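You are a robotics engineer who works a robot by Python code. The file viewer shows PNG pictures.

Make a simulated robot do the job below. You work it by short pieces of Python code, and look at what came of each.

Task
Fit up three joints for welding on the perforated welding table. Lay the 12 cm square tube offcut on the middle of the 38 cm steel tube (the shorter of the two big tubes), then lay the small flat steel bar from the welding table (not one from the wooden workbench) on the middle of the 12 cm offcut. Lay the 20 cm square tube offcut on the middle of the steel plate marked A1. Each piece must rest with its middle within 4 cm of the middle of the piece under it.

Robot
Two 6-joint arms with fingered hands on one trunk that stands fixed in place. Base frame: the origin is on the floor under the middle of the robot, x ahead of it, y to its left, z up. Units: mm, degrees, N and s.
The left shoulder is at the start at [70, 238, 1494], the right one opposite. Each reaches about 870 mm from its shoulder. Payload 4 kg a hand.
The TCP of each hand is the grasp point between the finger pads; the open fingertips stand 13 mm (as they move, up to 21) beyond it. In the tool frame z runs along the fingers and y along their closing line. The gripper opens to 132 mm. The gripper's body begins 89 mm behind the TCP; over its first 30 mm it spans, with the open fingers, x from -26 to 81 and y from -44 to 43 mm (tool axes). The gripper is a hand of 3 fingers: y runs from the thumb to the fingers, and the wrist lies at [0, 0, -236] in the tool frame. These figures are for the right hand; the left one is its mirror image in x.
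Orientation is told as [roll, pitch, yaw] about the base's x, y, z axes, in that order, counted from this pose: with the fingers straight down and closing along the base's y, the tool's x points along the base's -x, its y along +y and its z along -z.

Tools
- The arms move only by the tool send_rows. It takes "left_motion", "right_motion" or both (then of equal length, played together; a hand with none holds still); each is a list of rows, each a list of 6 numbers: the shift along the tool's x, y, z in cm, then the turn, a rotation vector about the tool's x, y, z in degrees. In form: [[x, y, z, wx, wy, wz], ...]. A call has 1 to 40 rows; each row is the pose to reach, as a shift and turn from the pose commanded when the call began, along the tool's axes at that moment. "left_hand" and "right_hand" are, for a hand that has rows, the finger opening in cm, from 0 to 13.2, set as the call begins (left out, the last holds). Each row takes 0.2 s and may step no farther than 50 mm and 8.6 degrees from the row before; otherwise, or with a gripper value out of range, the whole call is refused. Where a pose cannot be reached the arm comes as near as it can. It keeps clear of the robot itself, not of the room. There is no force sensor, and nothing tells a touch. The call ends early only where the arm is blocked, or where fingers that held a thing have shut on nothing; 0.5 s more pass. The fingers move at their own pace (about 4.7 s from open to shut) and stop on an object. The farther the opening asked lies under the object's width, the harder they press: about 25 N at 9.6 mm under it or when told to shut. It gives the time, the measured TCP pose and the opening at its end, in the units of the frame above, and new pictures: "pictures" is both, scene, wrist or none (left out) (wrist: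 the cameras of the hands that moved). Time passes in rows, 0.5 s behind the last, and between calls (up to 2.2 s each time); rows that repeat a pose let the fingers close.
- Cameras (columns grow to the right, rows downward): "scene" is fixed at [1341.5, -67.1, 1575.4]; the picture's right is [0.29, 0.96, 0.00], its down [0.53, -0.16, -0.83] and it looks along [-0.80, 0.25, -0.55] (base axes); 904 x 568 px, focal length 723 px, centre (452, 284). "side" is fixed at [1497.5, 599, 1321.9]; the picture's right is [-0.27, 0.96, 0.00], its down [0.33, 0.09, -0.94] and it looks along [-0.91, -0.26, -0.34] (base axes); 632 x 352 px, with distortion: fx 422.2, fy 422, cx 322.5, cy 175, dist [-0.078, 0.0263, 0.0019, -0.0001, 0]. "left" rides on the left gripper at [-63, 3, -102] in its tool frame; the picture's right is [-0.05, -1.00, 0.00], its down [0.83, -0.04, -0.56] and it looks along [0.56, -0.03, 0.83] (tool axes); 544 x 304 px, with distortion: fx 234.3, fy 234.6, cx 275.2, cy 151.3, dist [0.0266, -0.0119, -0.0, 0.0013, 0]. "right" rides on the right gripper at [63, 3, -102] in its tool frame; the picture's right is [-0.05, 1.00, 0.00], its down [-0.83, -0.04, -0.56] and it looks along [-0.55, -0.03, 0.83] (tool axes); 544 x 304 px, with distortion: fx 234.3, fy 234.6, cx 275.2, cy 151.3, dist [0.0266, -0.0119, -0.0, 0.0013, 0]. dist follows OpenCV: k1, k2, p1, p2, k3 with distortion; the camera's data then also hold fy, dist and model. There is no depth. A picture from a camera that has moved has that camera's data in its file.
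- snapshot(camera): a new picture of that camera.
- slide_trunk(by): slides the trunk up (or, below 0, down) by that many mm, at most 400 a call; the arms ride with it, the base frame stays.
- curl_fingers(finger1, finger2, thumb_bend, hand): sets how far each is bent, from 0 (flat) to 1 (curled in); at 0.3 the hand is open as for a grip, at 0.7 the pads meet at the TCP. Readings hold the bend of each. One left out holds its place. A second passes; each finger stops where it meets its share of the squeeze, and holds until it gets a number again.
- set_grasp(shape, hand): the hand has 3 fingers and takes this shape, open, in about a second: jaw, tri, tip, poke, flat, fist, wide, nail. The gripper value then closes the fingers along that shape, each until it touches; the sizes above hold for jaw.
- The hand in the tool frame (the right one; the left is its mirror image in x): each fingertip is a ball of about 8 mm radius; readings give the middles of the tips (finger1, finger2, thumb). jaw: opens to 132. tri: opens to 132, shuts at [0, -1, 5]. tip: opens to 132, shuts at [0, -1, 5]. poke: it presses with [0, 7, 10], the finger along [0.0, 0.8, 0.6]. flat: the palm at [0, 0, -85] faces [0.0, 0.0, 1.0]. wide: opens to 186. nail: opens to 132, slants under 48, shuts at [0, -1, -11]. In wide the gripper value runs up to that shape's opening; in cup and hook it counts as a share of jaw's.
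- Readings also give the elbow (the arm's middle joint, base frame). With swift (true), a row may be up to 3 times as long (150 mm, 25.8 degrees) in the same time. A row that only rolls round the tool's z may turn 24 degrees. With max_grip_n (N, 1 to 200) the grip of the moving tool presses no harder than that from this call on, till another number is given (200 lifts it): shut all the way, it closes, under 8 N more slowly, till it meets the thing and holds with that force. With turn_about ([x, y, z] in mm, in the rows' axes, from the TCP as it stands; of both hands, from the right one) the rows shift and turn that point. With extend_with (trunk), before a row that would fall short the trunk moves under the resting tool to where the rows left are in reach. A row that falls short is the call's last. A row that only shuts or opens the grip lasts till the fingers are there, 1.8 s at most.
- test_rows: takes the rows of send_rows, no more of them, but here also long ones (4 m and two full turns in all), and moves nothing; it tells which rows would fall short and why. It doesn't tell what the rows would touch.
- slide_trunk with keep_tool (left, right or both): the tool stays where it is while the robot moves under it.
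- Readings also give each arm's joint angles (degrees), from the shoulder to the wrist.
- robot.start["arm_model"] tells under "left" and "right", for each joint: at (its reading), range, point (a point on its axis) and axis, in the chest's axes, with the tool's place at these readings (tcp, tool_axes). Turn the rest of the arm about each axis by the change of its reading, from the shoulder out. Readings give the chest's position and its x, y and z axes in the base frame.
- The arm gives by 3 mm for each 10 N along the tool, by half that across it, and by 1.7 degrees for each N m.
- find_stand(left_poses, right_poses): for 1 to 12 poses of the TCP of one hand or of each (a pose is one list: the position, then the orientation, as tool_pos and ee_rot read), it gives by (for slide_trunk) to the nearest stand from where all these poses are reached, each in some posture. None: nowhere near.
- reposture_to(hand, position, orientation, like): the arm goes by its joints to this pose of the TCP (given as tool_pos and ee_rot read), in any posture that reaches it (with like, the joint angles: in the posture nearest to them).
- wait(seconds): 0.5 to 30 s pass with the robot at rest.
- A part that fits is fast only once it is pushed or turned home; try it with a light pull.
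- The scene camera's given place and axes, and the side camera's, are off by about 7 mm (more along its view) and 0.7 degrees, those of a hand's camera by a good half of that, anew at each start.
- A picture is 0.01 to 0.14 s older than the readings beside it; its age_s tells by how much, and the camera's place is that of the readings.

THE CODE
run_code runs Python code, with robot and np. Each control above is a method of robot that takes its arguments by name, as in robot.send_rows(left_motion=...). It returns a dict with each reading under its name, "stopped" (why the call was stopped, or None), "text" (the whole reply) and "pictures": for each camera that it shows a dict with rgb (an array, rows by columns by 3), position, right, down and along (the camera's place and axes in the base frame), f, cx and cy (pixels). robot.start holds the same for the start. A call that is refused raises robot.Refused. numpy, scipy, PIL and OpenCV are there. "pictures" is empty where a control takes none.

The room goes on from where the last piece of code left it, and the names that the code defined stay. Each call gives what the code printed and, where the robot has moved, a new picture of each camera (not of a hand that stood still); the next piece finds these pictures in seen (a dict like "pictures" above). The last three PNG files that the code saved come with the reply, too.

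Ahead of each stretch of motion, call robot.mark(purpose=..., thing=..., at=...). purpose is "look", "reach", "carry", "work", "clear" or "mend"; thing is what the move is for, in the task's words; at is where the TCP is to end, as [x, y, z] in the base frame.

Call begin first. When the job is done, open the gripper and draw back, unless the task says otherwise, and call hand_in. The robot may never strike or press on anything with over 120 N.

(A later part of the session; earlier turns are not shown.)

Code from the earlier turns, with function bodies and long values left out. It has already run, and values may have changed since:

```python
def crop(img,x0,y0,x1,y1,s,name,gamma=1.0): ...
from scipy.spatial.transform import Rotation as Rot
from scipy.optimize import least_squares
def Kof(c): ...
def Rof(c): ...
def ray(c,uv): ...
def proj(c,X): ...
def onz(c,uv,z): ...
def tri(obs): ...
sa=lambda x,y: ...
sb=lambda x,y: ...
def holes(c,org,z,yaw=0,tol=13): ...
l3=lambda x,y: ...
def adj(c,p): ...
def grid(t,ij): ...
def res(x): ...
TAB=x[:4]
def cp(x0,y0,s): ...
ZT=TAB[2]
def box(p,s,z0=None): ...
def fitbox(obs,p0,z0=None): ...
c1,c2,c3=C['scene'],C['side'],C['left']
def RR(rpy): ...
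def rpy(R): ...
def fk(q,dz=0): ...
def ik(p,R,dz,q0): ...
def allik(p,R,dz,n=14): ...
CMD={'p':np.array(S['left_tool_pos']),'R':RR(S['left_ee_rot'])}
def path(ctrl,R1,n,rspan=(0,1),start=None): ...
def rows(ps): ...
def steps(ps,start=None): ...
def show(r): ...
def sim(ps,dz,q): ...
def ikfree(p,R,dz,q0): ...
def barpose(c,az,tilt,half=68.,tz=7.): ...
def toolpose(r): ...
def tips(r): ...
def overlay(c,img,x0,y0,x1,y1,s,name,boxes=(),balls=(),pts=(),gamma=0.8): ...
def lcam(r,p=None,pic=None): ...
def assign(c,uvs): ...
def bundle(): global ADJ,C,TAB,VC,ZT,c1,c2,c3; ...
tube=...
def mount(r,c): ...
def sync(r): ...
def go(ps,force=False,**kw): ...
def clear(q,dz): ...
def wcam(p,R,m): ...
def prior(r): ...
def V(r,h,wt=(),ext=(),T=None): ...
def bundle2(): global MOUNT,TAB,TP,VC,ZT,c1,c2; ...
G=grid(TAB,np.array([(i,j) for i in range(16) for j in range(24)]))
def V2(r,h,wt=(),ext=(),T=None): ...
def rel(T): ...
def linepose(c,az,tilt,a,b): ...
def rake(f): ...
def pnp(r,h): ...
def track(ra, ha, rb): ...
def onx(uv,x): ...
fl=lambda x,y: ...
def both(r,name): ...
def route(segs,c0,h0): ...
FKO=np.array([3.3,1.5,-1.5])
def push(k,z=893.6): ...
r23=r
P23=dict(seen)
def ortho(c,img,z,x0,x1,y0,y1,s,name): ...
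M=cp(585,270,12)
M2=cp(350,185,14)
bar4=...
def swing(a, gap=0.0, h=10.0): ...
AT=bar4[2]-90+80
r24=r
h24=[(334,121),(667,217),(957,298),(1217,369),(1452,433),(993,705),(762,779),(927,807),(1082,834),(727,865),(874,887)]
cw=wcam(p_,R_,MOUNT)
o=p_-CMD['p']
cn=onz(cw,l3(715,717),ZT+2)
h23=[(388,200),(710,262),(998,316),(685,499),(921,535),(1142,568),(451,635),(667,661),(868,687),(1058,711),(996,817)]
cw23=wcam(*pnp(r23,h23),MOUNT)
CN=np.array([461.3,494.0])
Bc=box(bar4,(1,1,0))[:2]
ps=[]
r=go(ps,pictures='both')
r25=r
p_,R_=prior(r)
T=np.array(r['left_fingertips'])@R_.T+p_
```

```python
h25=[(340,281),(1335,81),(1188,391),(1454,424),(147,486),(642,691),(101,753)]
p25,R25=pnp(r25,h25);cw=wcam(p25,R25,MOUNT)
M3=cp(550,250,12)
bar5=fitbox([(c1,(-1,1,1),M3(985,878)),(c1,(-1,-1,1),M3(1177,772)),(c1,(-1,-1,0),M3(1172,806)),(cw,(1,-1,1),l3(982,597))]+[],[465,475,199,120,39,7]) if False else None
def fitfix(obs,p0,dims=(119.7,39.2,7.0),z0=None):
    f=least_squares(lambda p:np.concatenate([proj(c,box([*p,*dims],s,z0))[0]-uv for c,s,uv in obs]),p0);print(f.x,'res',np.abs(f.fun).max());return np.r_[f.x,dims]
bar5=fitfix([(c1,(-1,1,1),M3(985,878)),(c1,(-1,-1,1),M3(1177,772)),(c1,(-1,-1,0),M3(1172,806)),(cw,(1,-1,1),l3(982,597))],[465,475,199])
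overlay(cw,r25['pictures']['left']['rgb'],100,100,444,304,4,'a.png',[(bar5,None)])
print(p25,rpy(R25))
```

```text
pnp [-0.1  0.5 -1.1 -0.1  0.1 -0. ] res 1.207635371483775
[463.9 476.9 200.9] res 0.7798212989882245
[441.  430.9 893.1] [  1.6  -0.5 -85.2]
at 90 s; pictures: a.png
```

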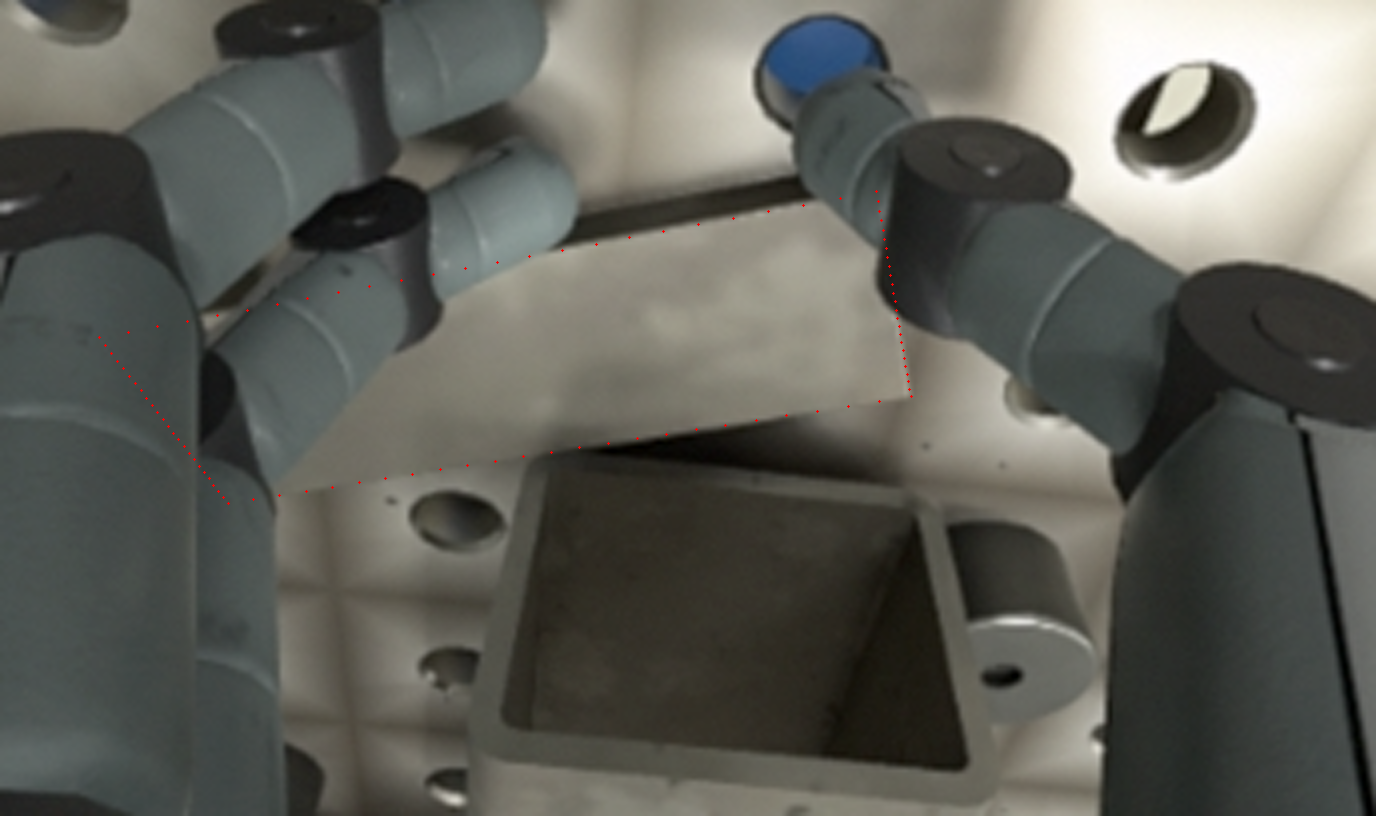

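```python
hd=np.radians(bar5[2]);fw=np.array([np.cos(hd),np.sin(hd),0]);lf=np.array([-fw[1],fw[0],0])
pc=np.array([*bar5[:2],894.3])+2.5*lf-1.0*fw;Rc=RR([0,0,bar5[2]+90])
robot.mark(purpose='mend',thing='small flat steel bar',at=pc.tolist())
pu=np.array([442.0,429.5,893.5]);Ru=RR([1.0,0,-84.0])
ps=path([pu],Ru,2)+path([pu+[0,0,18]],Ru,3,start=(pu,Ru))
r=go(ps)
assert np.linalg.norm(toolpose(r)[0]-CMD['p'])<4
r=go(path([pc+22*lf+[0,0,20],pc+[0,0,20],pc],Rc,20,(0,.55)),left_hand=12.8,pictures='both');r26=r
p_,R_=prior(r);T=np.array(r['left_fingertips'])@R_.T+p_
overlay(wcam(p_,R_,MOUNT),r['pictures']['left']['rgb'],0,0,544,304,3,'a.png',[(bar5,None)],T,G)
```

```text
stopped None | cmd [442.  429.5 911.5] [  1.   0. -84.]
   clock 91.3
   left_tool_pos [441.4, 429.5, 911.8]
   left_ee_rot [1.0, -0.2, -84.3]
   left_gripper_width 29.4
   left_fingertips [[-11.9, 22.5, 5.4], [12.3, 22.7, 6.3], [0.5, -25.5, 5.6]]
   left_joint angles [4.1, 31.4, 0.0, 86.7, 31.4, -90.1, 4.0]
   left_elbow [116.5, 406.5, 1168.7]
   chest position [4.9, 2.5, 1438.2]
  * left joints allow a turn about the tool's z of: [170.0, -160.0]
   sync [442.4 429.4 912. ]
stopped None | cmd [465.8 475.  894.3] [  0.    0.  -69.1]
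   clock 95.5
   left_tool_pos [466.5, 474.9, 893.8]
   left_ee_rot [0.1, -0.2, -69.2]
   left_gripper_width 127.9
   left_fingertips [[-12.0, 73.0, 3.9], [11.1, 72.1, 5.2], [-0.1, -72.7, 4.0]]
   left_joint angles [12.0, 31.9, 0.0, 71.5, 31.3, -85.8, 11.0]
   left_elbow [158.9, 408.7, 1178.2]
   chest position [4.4, 1.2, 1438.1]
  * left joints allow a turn about the tool's z of: [180.0, -160.0]
   sync [465.6 475.4 893.7]
at 96 s; pictures: scene, left, side, a.png
```

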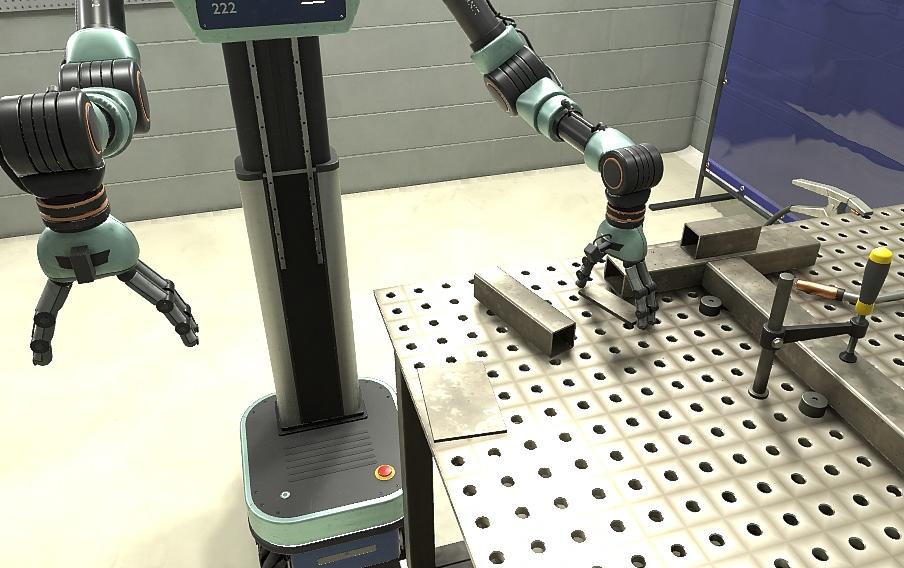

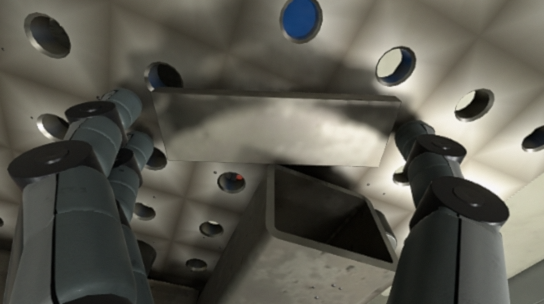

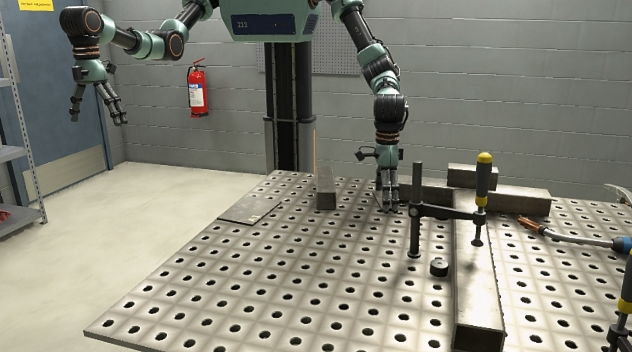

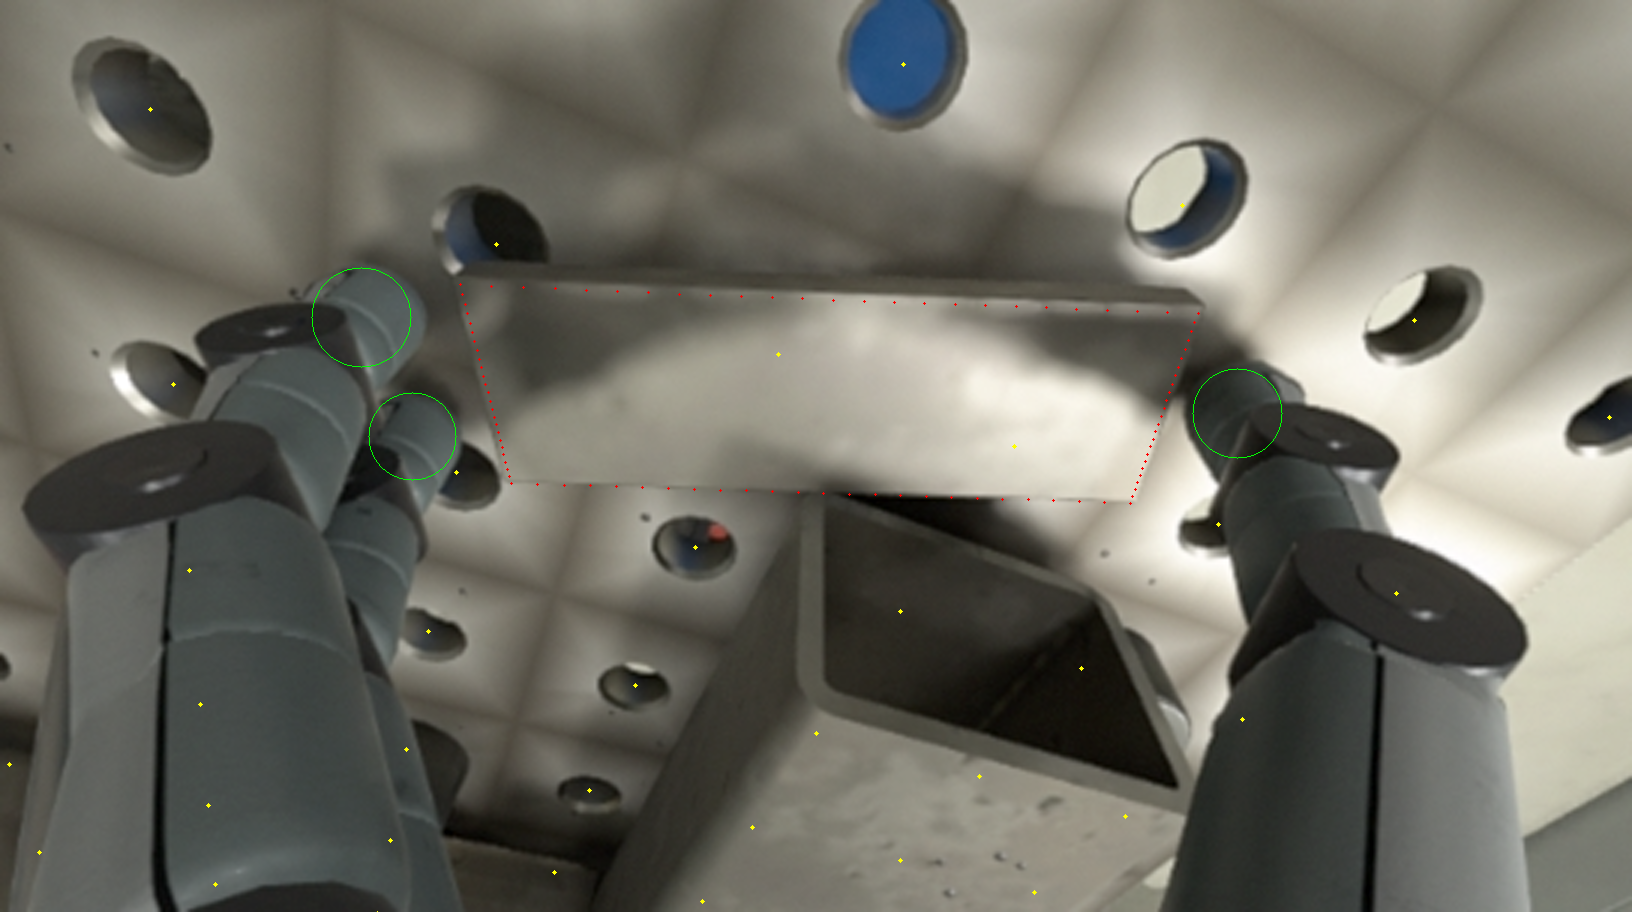

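```python
P=[np.r_[pc[:2],bar5[2]]]
while P[-1][0]>298:
    x,y,h=P[-1];s=len(P);cr=4.5 if s<72 else 0;dh=0 if s<72 else -9/105
    P.append(np.array([x+np.cos(np.radians(h+cr)),y+np.sin(np.radians(h+cr)),h+dh]))
RT=np.array(P);K2=int(np.argmax(RT[:,0]<311.5));print(RT[K2],K2)
def push2(k):
    x,y,h=[np.interp(k,np.arange(len(RT)),RT[:,i]) for i in range(3)];return np.array([x,y,894.5]),RR([0,0,h+90])
ps=[push2(K2*(1-np.cos(np.pi*i/18))/2) for i in range(1,19)]
robot.mark(purpose='mend',thing='small flat steel bar',at=ps[-1][0].tolist())
r=go(ps,pictures='both');r27=r
p_,R_=prior(r);T=np.array(r['left_fingertips'])@R_.T+p_
overlay(wcam(p_,R_,MOUNT),r['pictures']['left']['rgb'],0,0,544,304,3,'a.png',[],T,G)
crop(r['pictures']['scene']['rgb'],505,220,620,305,12,'b.png',.9)
```

```text
[310.8 417.  192.7] 166
stopped None | cmd [310.8 417.  894.5] [  0.    0.  -77.3]
   clock 99.6
   left_tool_pos [310.6, 416.1, 894.1]
   left_ee_rot [0.1, 0.0, -77.2]
   left_gripper_width 128.0
   left_fingertips [[-11.7, 72.8, 5.4], [12.6, 73.3, 5.3], [-0.1, -72.7, 4.0]]
   left_joint angles [-23.5, 43.8, 0.0, 106.6, 40.3, -78.6, 24.4]
   left_elbow [0.5, 457.9, 1215.7]
   chest position [3.5, 0.5, 1438.0]
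  * left joints allow a turn about the tool's z of: [190.0, -140.0]
   sync [310.9 417.3 894.2]
at 100 s; pictures: scene, left, side, a.png, b.png
```

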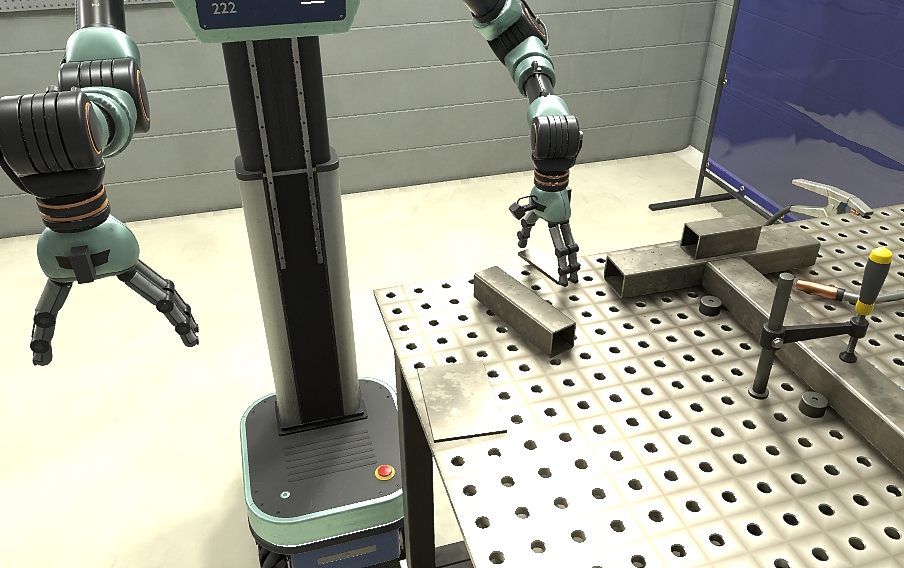

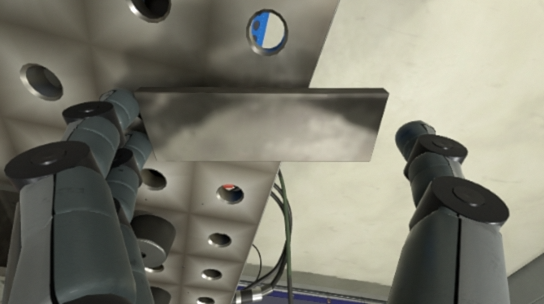

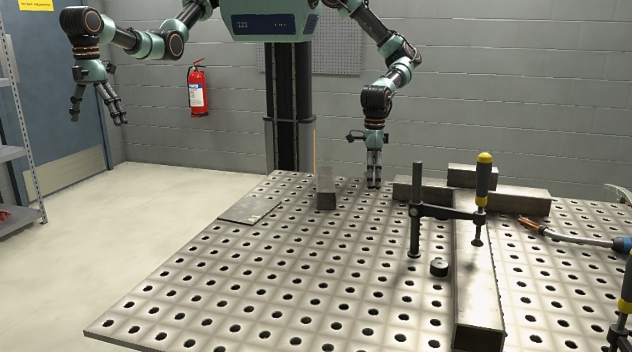

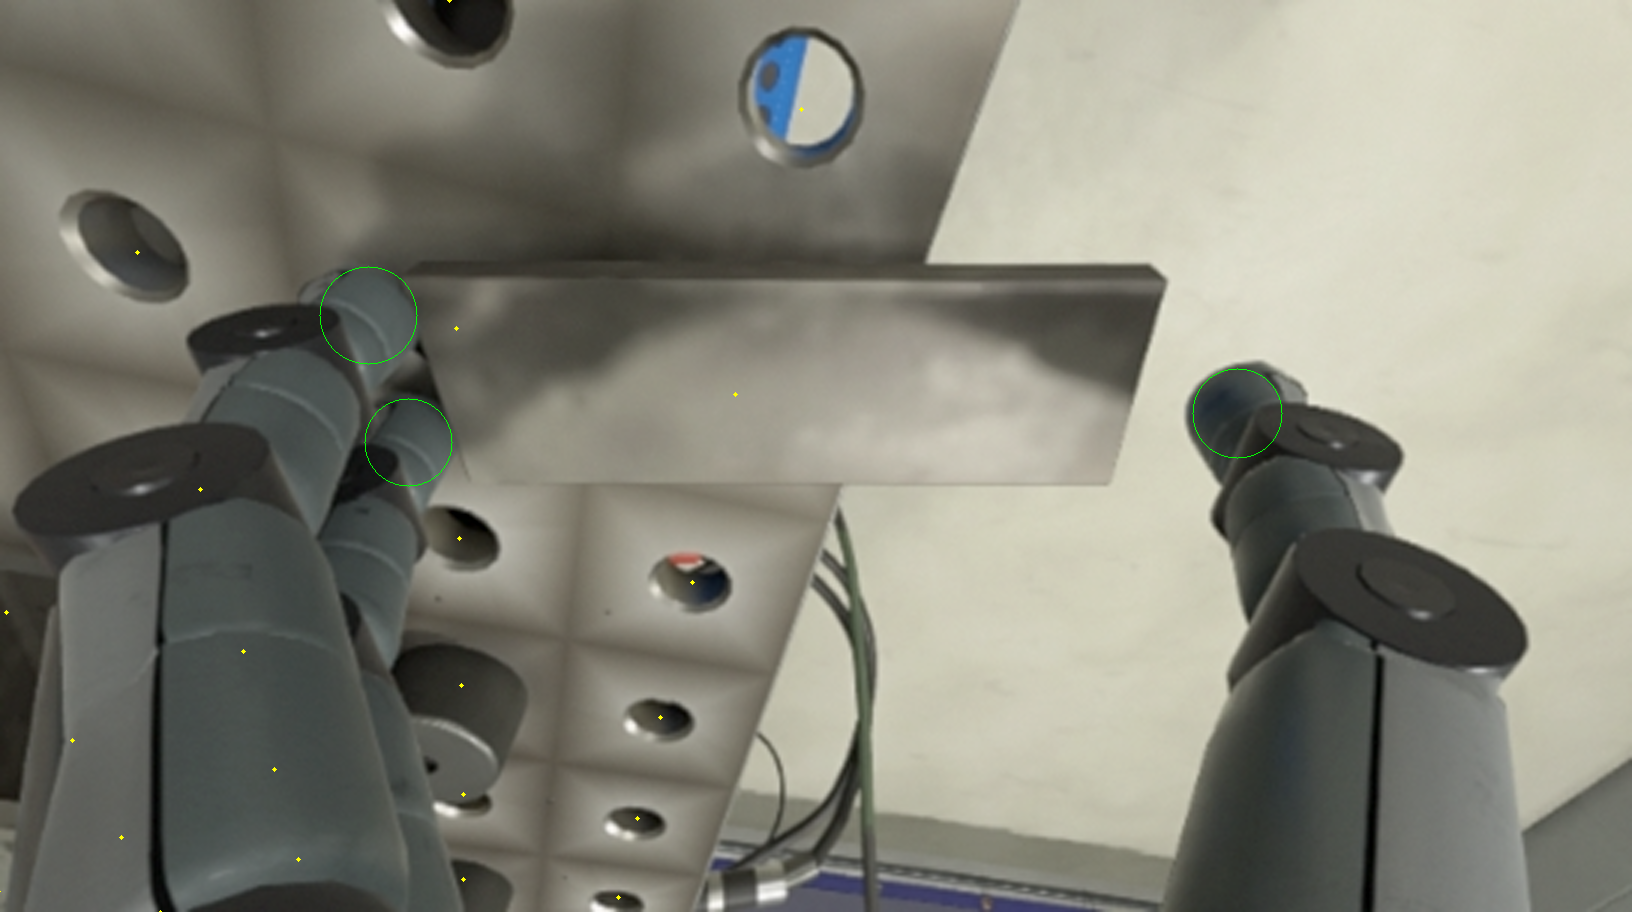

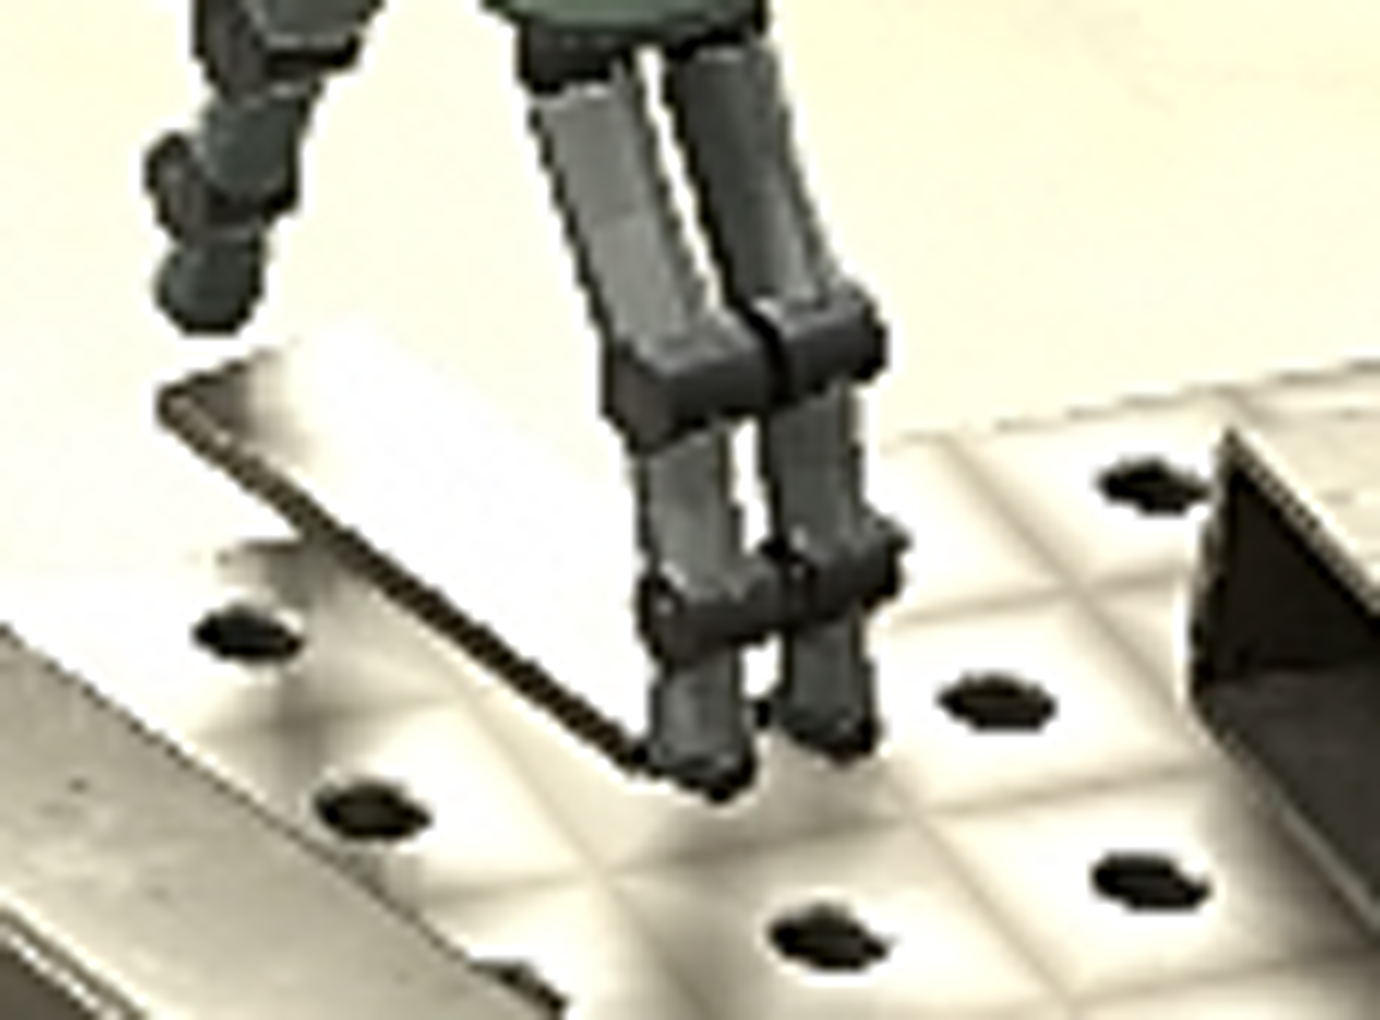

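```python
h27=[(801,100),(125,248),(690,582),(658,720),(634,823)]
p27,R27=pnp(r27,h27);cw=wcam(p27,R27,MOUNT);print('seen-cmd',p27-CMD['p'])
bar6=fitfix([(cw,(1,1,1),l3(1168,282)),(cw,(1,1,0),l3(1149,264)),(cw,(1,-1,1),l3(1111,485)),(cw,(-1,-1,1),l3(470,483))],[316,417,194])
print('edge',onz(cw,l3(927,262),ZT),onz(cw,l3(840,488),ZT),onz(cw,l3(1020,2),ZT),onz(cw,l3(714,850),ZT))
hd=np.radians(bar6[2]);fw=np.array([np.cos(hd),np.sin(hd),0]);lf=np.array([-fw[1],fw[0],0])
adv=(bar6[0]-307.3)/-fw[0];c7=np.array([*bar6[:2],0])+adv*fw;print(adv,c7)
TW=np.array([[-12,26.5,5.2],[12,26.5,5.2],[0,-27,4.3]])
for tilt in(0,6):
    Rg=RR([0,tilt,bar6[2]-180]);g=c7+25*fw+[0,0,879.5+3+4.8]
    print(tilt,TW@Rg.T+g,ik(g-FKO,Rg,-55,[-25,45,0,108,40,-75,115]),ik(g+[0,0,40]-FKO,Rg,-55,[-25,45,0,108,40,-75,115]))
```

```text
pnp [-0.6  1.2 -1.2 -0.2  0.   0. ] res 0.8292695882733433
seen-cmd [-0.6  0.6 -1.6]
[315.2 418.1 195. ] res 0.9296597023795812
edge [298.2 392.6 880.3] [299.4 440.9 880.3] [298.3 355.5 880.3] [299.2 584.5 880.3]
8.150186244453185 [307.3 416.    0. ]
0 [[287.9 438.3 882.1]
 [264.7 432.1 882.1]
 [290.1 383.5 883. ]] (array([-29.3,  45.1,   0. , 109.8,  39.7, -75.5, 119.4]), np.float64(3.1861891212551153e-13)) (array([-33. ,  56.2,   0. , 116.6,  46.5, -73.8, 127.8]), np.float64(5.30975953918662e-13))
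6 [[287.3 438.1 880.9]
 [264.2 432.  883.4]
 [289.7 383.4 883. ]] (array([-23.8,  42.6,   0. , 106. ,  41.8, -83.7, 115.5]), np.float64(6.474344609478326e-13)) (array([-26.6,  51.6,   0. , 112.7,  48.9, -83.5, 122.4]), np.float64(1.846817484809107e-12))
at 100 s; pictures: none, as the robot has not moved
```

```python
pa=CMD['p']+adv*fw
Rg=RR([0.8,4,bar6[2]-180]);g=c7+27.2*fw+[0,0,886.5]
ps=path([pa],CMD['R'],4)+path([pa-2*fw+[0,0,18],g+[0,0,28],g+[0,0,20]],Rg,20,(.1,.97),start=(pa,CMD['R']))
print(steps(ps))
robot.mark(purpose='reach',thing='small flat steel bar',at=g.tolist())
r=go(ps[:4]);ps=[(pa-1.5*fw+[0,0,5],CMD['R']),(pa-2*fw+[0,0,14],CMD['R'])];r=go(ps)
r=go(path([g+[0,0,28],g+[0,0,20]],Rg,18),left_hand=5.0,pictures='both');r28=r
p_,R_=prior(r);T=np.array(r['left_fingertips'])@R_.T+p_
overlay(wcam(p_,R_,MOUNT),r['pictures']['left']['rgb'],0,0,544,304,3,'a.png',[([*c7[:2],*bar6[2:]],None)],T,G)
```

```text
(np.float64(3.201746160571872), np.float64(8.29723826794275))
stopped None | cmd [302.9 414.9 894.5] [  0.    0.  -77.3]
   clock 100.9
   left_tool_pos [303.2, 415.7, 893.7]
   left_ee_rot [0.1, 0.0, -77.2]
   left_gripper_width 127.8
   left_fingertips [[-12.3, 72.8, 4.8], [11.8, 72.3, 4.9], [-0.1, -72.7, 4.0]]
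   left_joint angles [-25.3, 44.6, 0.0, 107.8, 40.5, -77.7, 25.5]
   left_elbow [0.1, 461.3, 1221.5]
   chest position [3.5, 0.5, 1438.1]
  * left joints allow a turn about the tool's z of: [190.0, -140.0]
   sync [302.7 415.8 893.9]
stopped None | cmd [304.8 415.5 908.5] [  0.    0.  -77.3]
   clock 101.8
   left_tool_pos [305.4, 415.0, 907.4]
   left_ee_rot [0.1, 0.0, -77.2]
   left_gripper_width 126.6
   left_fingertips [[-12.3, 72.8, 4.8], [11.8, 72.3, 4.9], [-0.1, -72.7, 4.0]]
   left_joint angles [-25.8, 47.4, 0.0, 109.9, 42.6, -78.2, 27.6]
   left_elbow [1.2, 476.3, 1231.2]
   chest position [3.2, 0.7, 1438.0]
  * left joints allow a turn about the tool's z of: [200.0, -140.0]
   sync [304.7 416.2 907.9]
stopped None | cmd [281.  409.  906.5] [ 0.8  4.  15. ]
   clock 105.7
   left_tool_pos [280.3, 409.6, 905.4]
   left_ee_rot [0.7, 4.0, 14.9]
   left_gripper_width 48.8
   left_fingertips [[-12.7, 33.1, 5.5], [12.2, 31.7, 4.7], [0.3, -34.5, 4.4]]
   left_joint angles [-27.2, 47.1, 0.0, 110.9, 43.2, -81.4, 120.2]
   left_elbow [-4.6, 468.4, 1228.3]
   chest position [3.2, 0.7, 1438.0]
  * left joints allow a turn about the tool's z of: [290.0, -50.0]
   sync [281.2 410.3 905.7]
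at 106 s; pictures: scene, left, side, a.png
```

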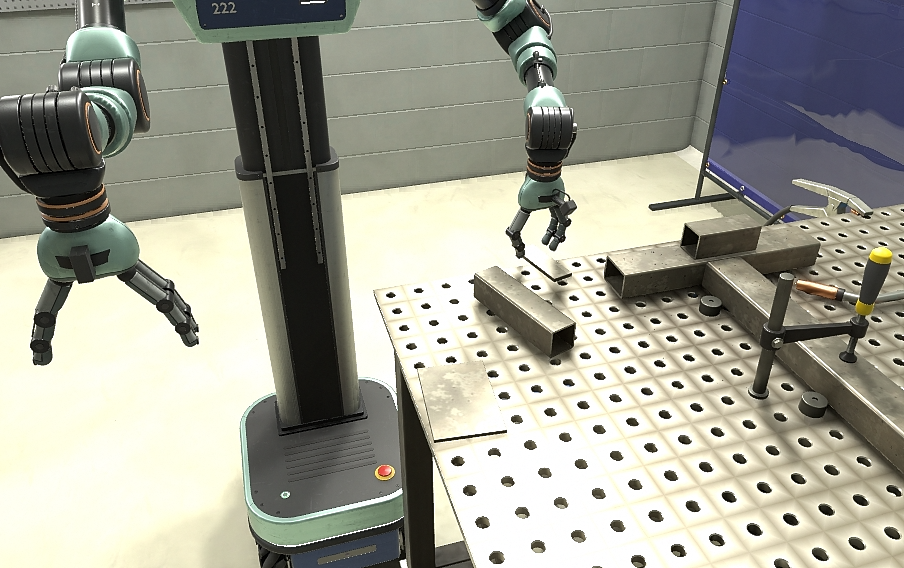

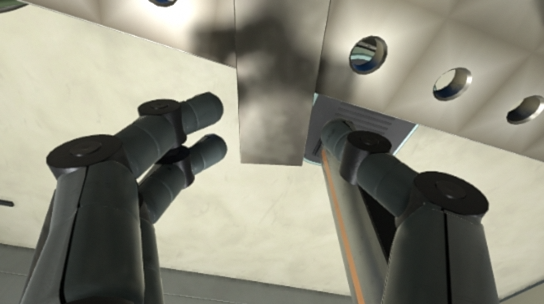

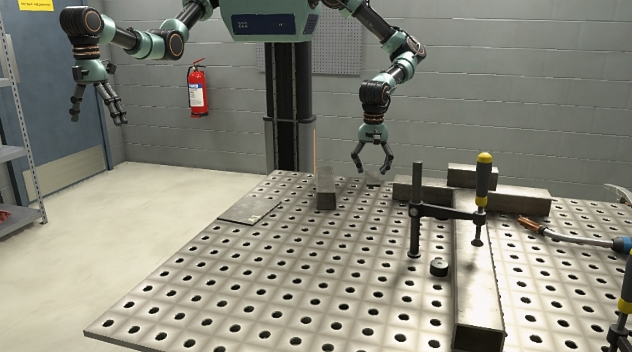

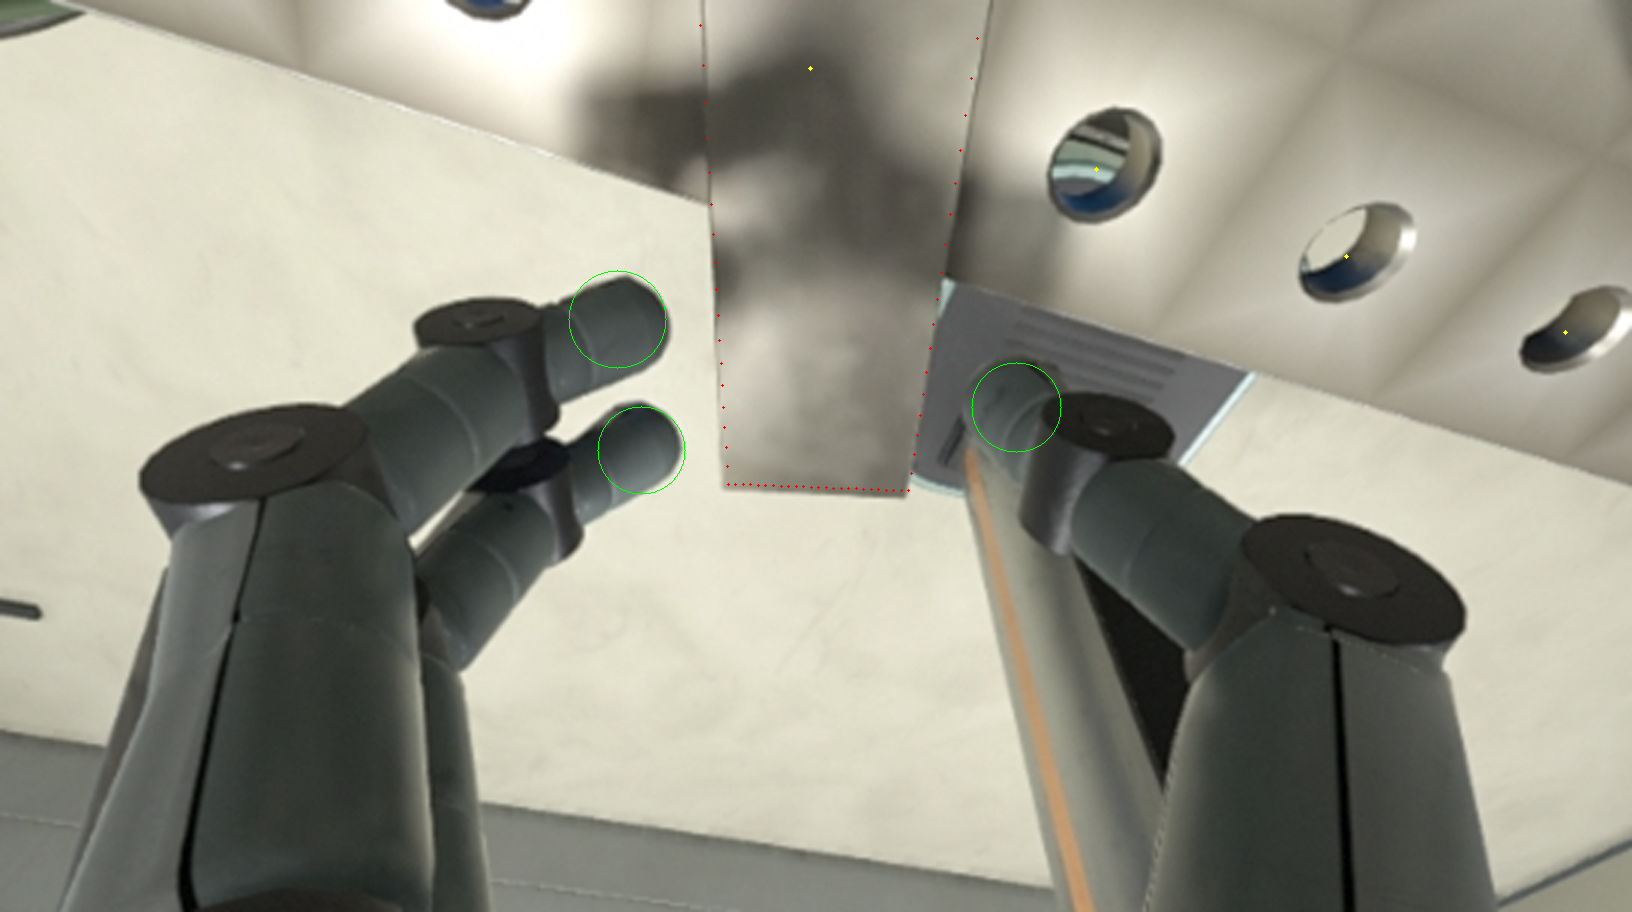

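```python
def pnp2(r,h,edge):
    p0,Ra=prior(r);hh=assign(wcam(p0,Ra,MOUNT),[l3(*p) for p in h])
    def ps_(d): return p0+d[:3],Rot.from_rotvec(d[3:],degrees=True).as_matrix()@Ra
    def rs(d):
        c=wcam(*ps_(d),MOUNT)
        return np.r_[(proj(c,grid(TAB,hh[:,:2]))-hh[:,2:]).ravel()/.5,[(onz(c,l3(*e),ZT)[0]-298.8)/.4 for e in edge],d[:3]/1.5,d[3:]/.15]
    f=least_squares(rs,np.zeros(6));print('pnp',f.x,np.abs(f.fun).max());return ps_(f.x)
p28,R28=pnp2(r28,[(1104,167),(1357,253),(1578,329)],[(80,8),(700,203),(950,280),(1600,474)]);cw=wcam(p28,R28,MOUNT);print('seen-cmd',p28-CMD['p'])
Lp=[onz(cw,l3(*p),ZT+7) for p in[(702,5),(722,488),(993,5),(907,499)]];print(np.array(Lp))
e=(Lp[1]+Lp[3])/2;d=(Lp[1]-Lp[0])/np.linalg.norm(Lp[1]-Lp[0])+(Lp[3]-Lp[2])/np.linalg.norm(Lp[3]-Lp[2]);fw=d/np.linalg.norm(d);lf=np.array([-fw[1],fw[0],0]);c7=e-59.85*fw
hdg=np.degrees(np.arctan2(fw[1],fw[0]))%360;print(c7,hdg)
TO=np.array([[-12,32.3,5.2],[12,32.3,5.2],[0,-33.8,4.3]]);T=TO@R28.T+p28
gapf=-((T[:2]-c7)@lf).mean()-8-19.6;gapt=(T[2]-c7)@lf-9-19.6;print(T,'gaps',gapf,gapt,'s',(T-c7)@fw)
mv=lf*(gapf-gapt)/2;mv+=fw*max(0,(T[2,0]+mv[0])-289.7)/.966;mv[2]=885.8-p28[2];print(mv)
assert abs(mv[2]+19.5)<2 and np.linalg.norm(mv[:2])<4
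r=go(path([CMD['p']+mv*[1,1,.2],CMD['p']+mv],RR([.8,4,hdg-180]),5),pictures='both');r29=r
r['pictures']['side']=robot.snapshot(camera='side')['pictures']['side']
crop(r['pictures']['left']['rgb'],0,0,544,304,3,'a.png',.7)
crop(r['pictures']['scene']['rgb'],495,215,590,295,13,'b.png',.9)
crop(r['pictures']['side']['rgb'],340,145,410,200,18,'c.png',.9)
```

```text
pnp [-1.1  0.5 -1.  -0.   0.  -0.1] 0.866744205037364
seen-cmd [-1.5  1.3 -1.6]
[[327.8 442.  887.3]
 [242.6 421.1 887.3]
 [339.6 403.7 887.3]
 [251.7 382.  887.3]]
[305.3 415.8 887.3] 193.79897054625582
[[282.5 444.6 899.2]
 [259.4 438.5 900.9]
 [287.8 377.6 900.2]] gaps 5.507783750763686 4.388644359183658 s [15.3 39.2 26.1]
[  0.1  -0.5 -19.1]
stopped None | cmd [281.2 408.5 887.4] [ 0.8  4.  13.8]
   clock 107.0
   left_tool_pos [280.8, 409.5, 886.0]
   left_ee_rot [0.9, 3.9, 13.5]
   left_gripper_width 48.8
   left_fingertips [[-12.7, 33.1, 5.5], [12.2, 31.7, 4.7], [0.3, -34.5, 4.4]]
   left_joint angles [-25.4, 42.1, 0.0, 107.5, 39.1, -81.9, 115.3]
   left_elbow [-5.7, 452.5, 1213.5]
   chest position [3.2, 0.5, 1438.0]
  * left joints allow a turn about the tool's z of: [280.0, -50.0]
   sync [281.3 409.2 886.7]
at 107 s; pictures: scene, left, side, a.png, b.png, c.png
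```

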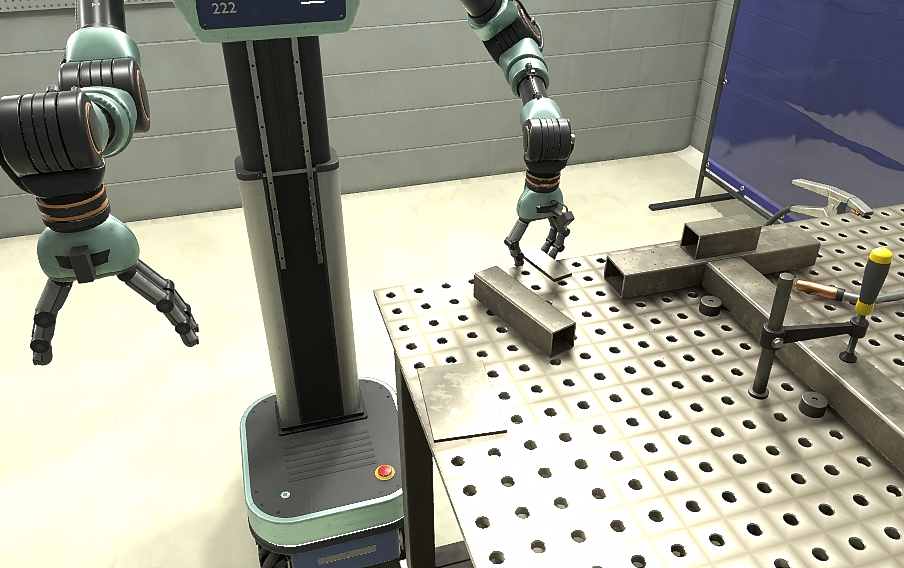

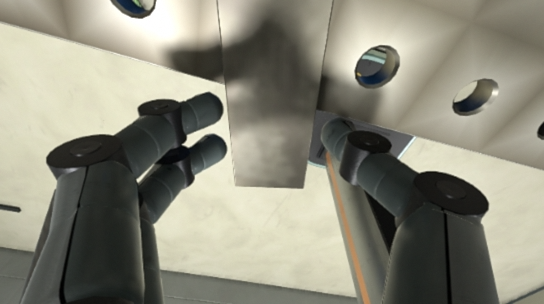

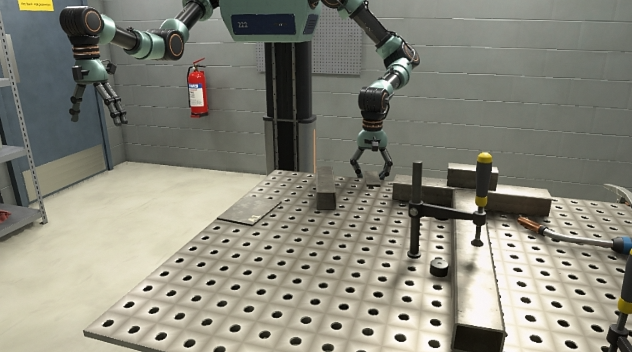

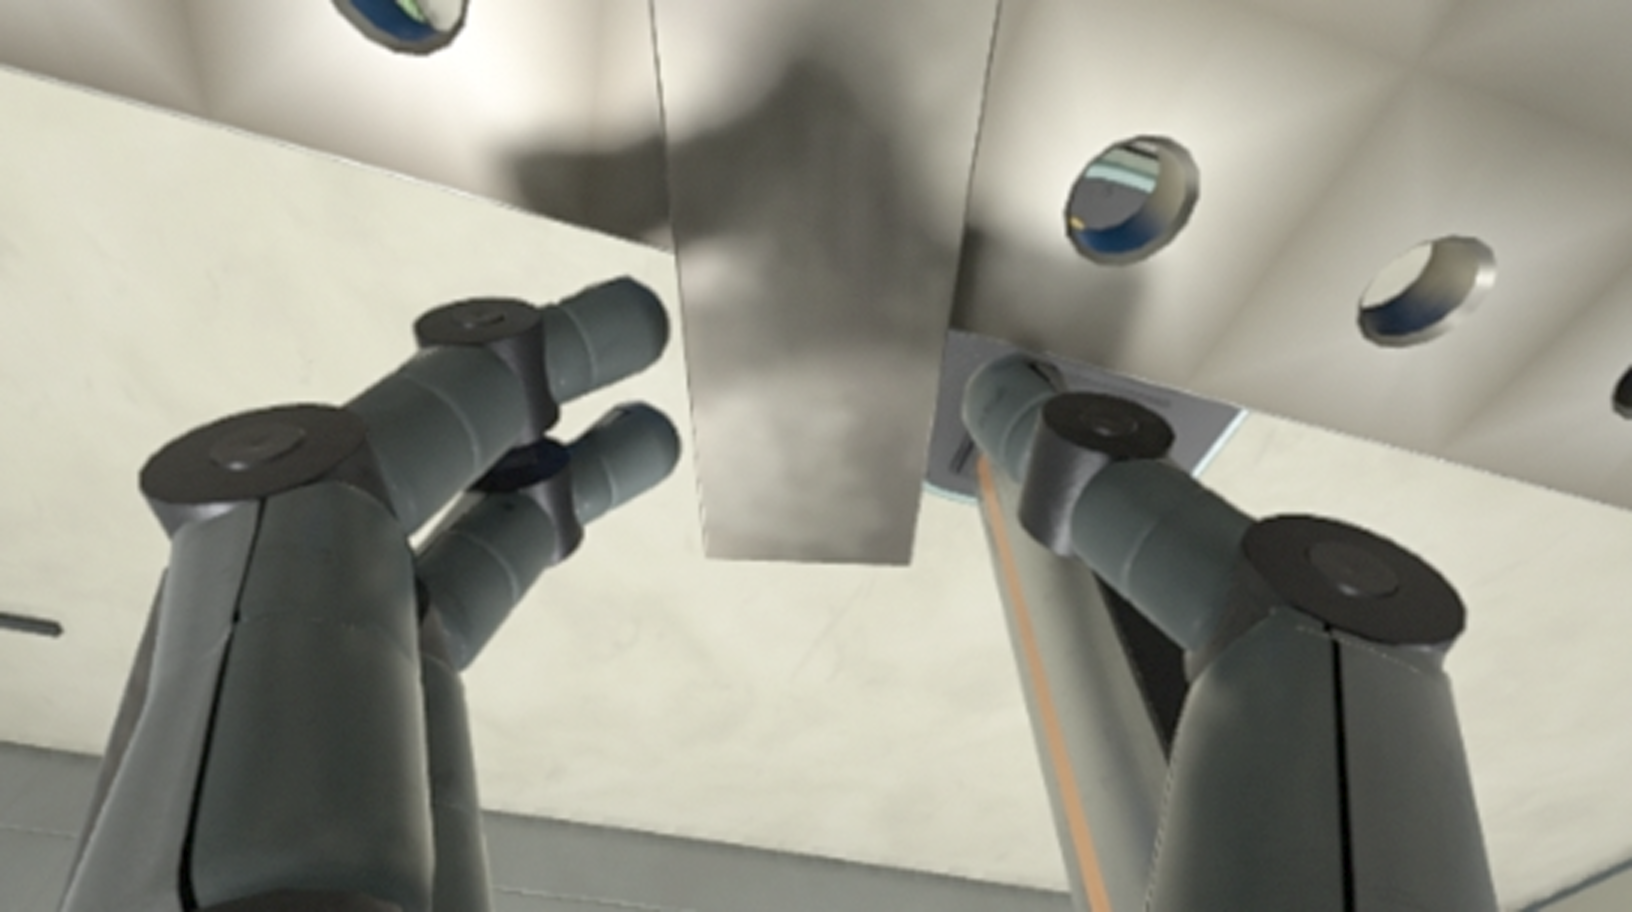

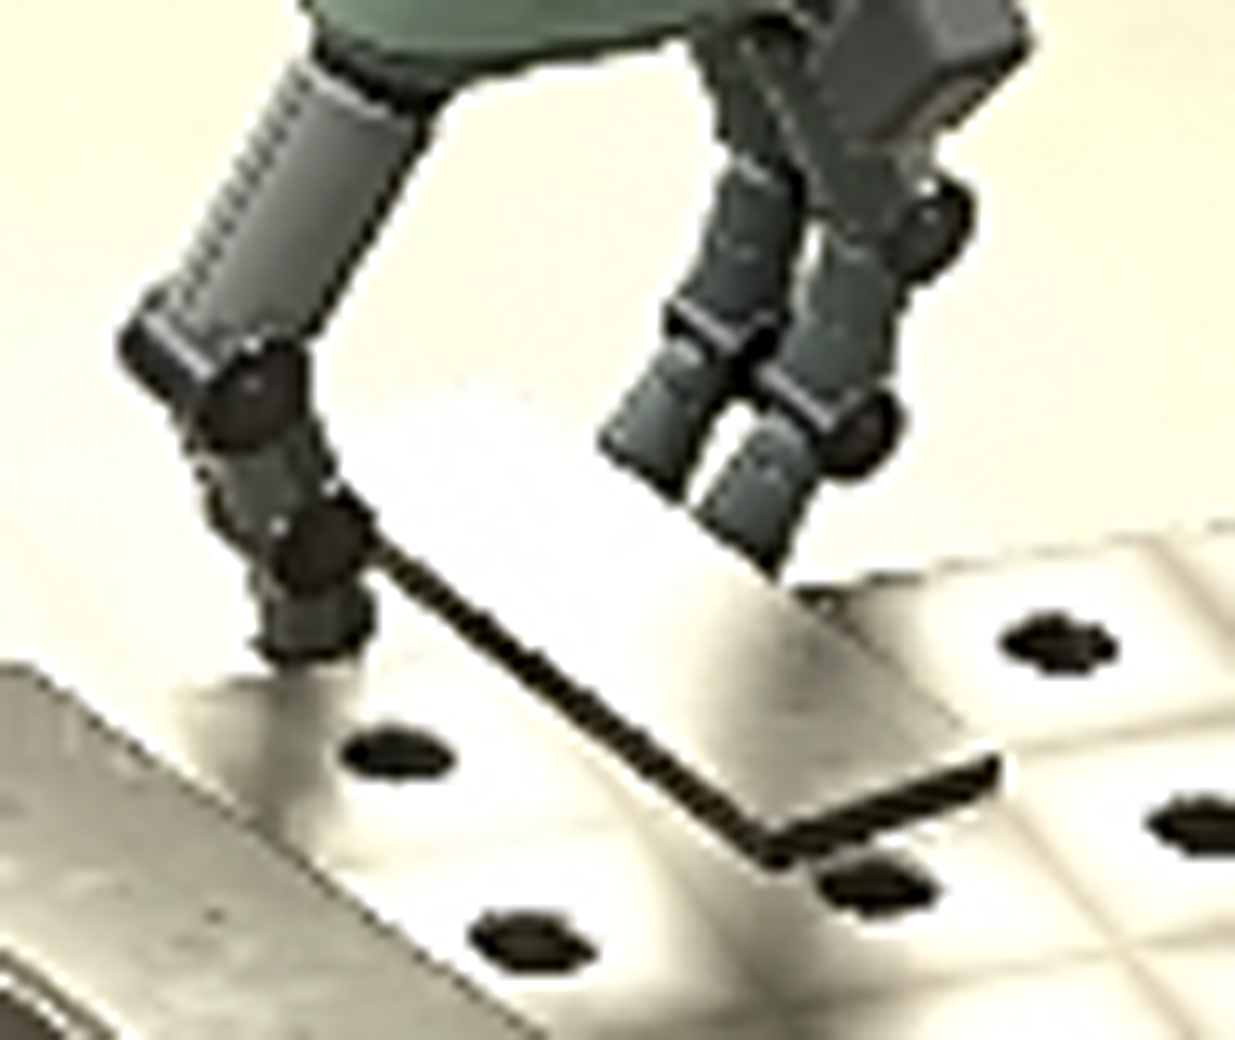

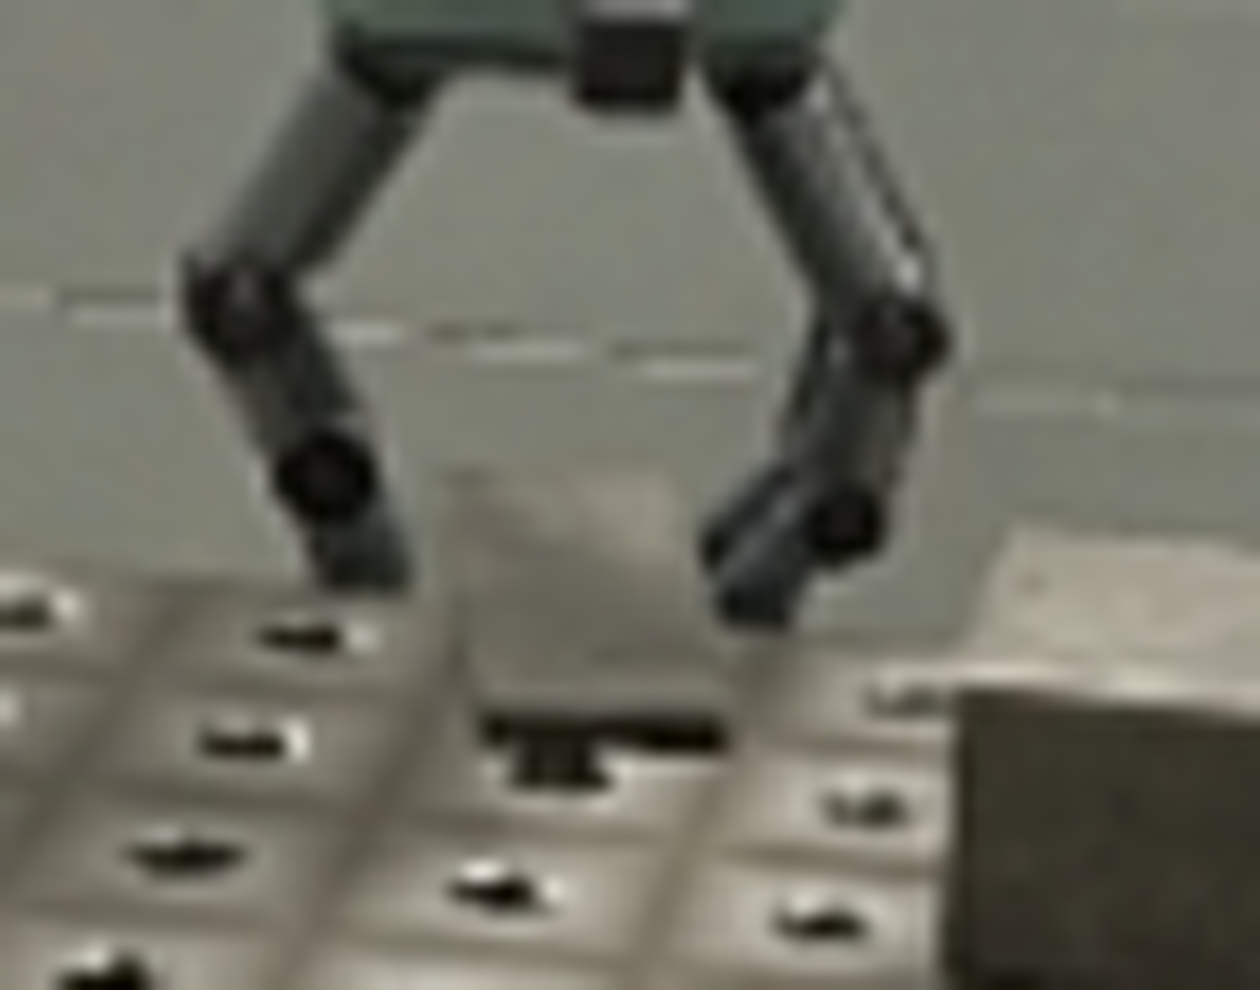

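```python
r=go([(CMD['p'],CMD['R'])]*4,left_hand=0,max_grip_n=25,pictures='both');r30=r
r['pictures']['side']=robot.snapshot(camera='side')['pictures']['side']
crop(r['pictures']['left']['rgb'],0,0,544,304,3,'a.png',.7)
crop(r['pictures']['scene']['rgb'],495,215,590,295,13,'b.png',.9)
crop(r['pictures']['left']['rgb'],160,60,380,200,7,'c.png',.55)
```

```text
stopped None | cmd [281.2 408.5 887.4] [ 0.8  4.  13.8]
   clock 108.8
   left_tool_pos [280.5, 410.0, 885.5]
   left_ee_rot [1.0, 3.9, 13.5]
   left_gripper_width 35.5
   left_fingertips [[-11.6, 25.8, 5.6], [12.6, 25.9, 4.7], [-0.3, -25.8, 3.3]]
   left_joint angles [-25.5, 42.1, 0.0, 107.5, 39.0, -81.9, 115.3]
   left_elbow [-5.9, 452.3, 1211.4]
   chest position [3.4, 0.7, 1438.0]
  * left joints allow a turn about the tool's z of: [280.0, -50.0]
   sync [281.2 409.7 886.4]
at 109 s; pictures: scene, left, side, a.png, b.png, c.png
```

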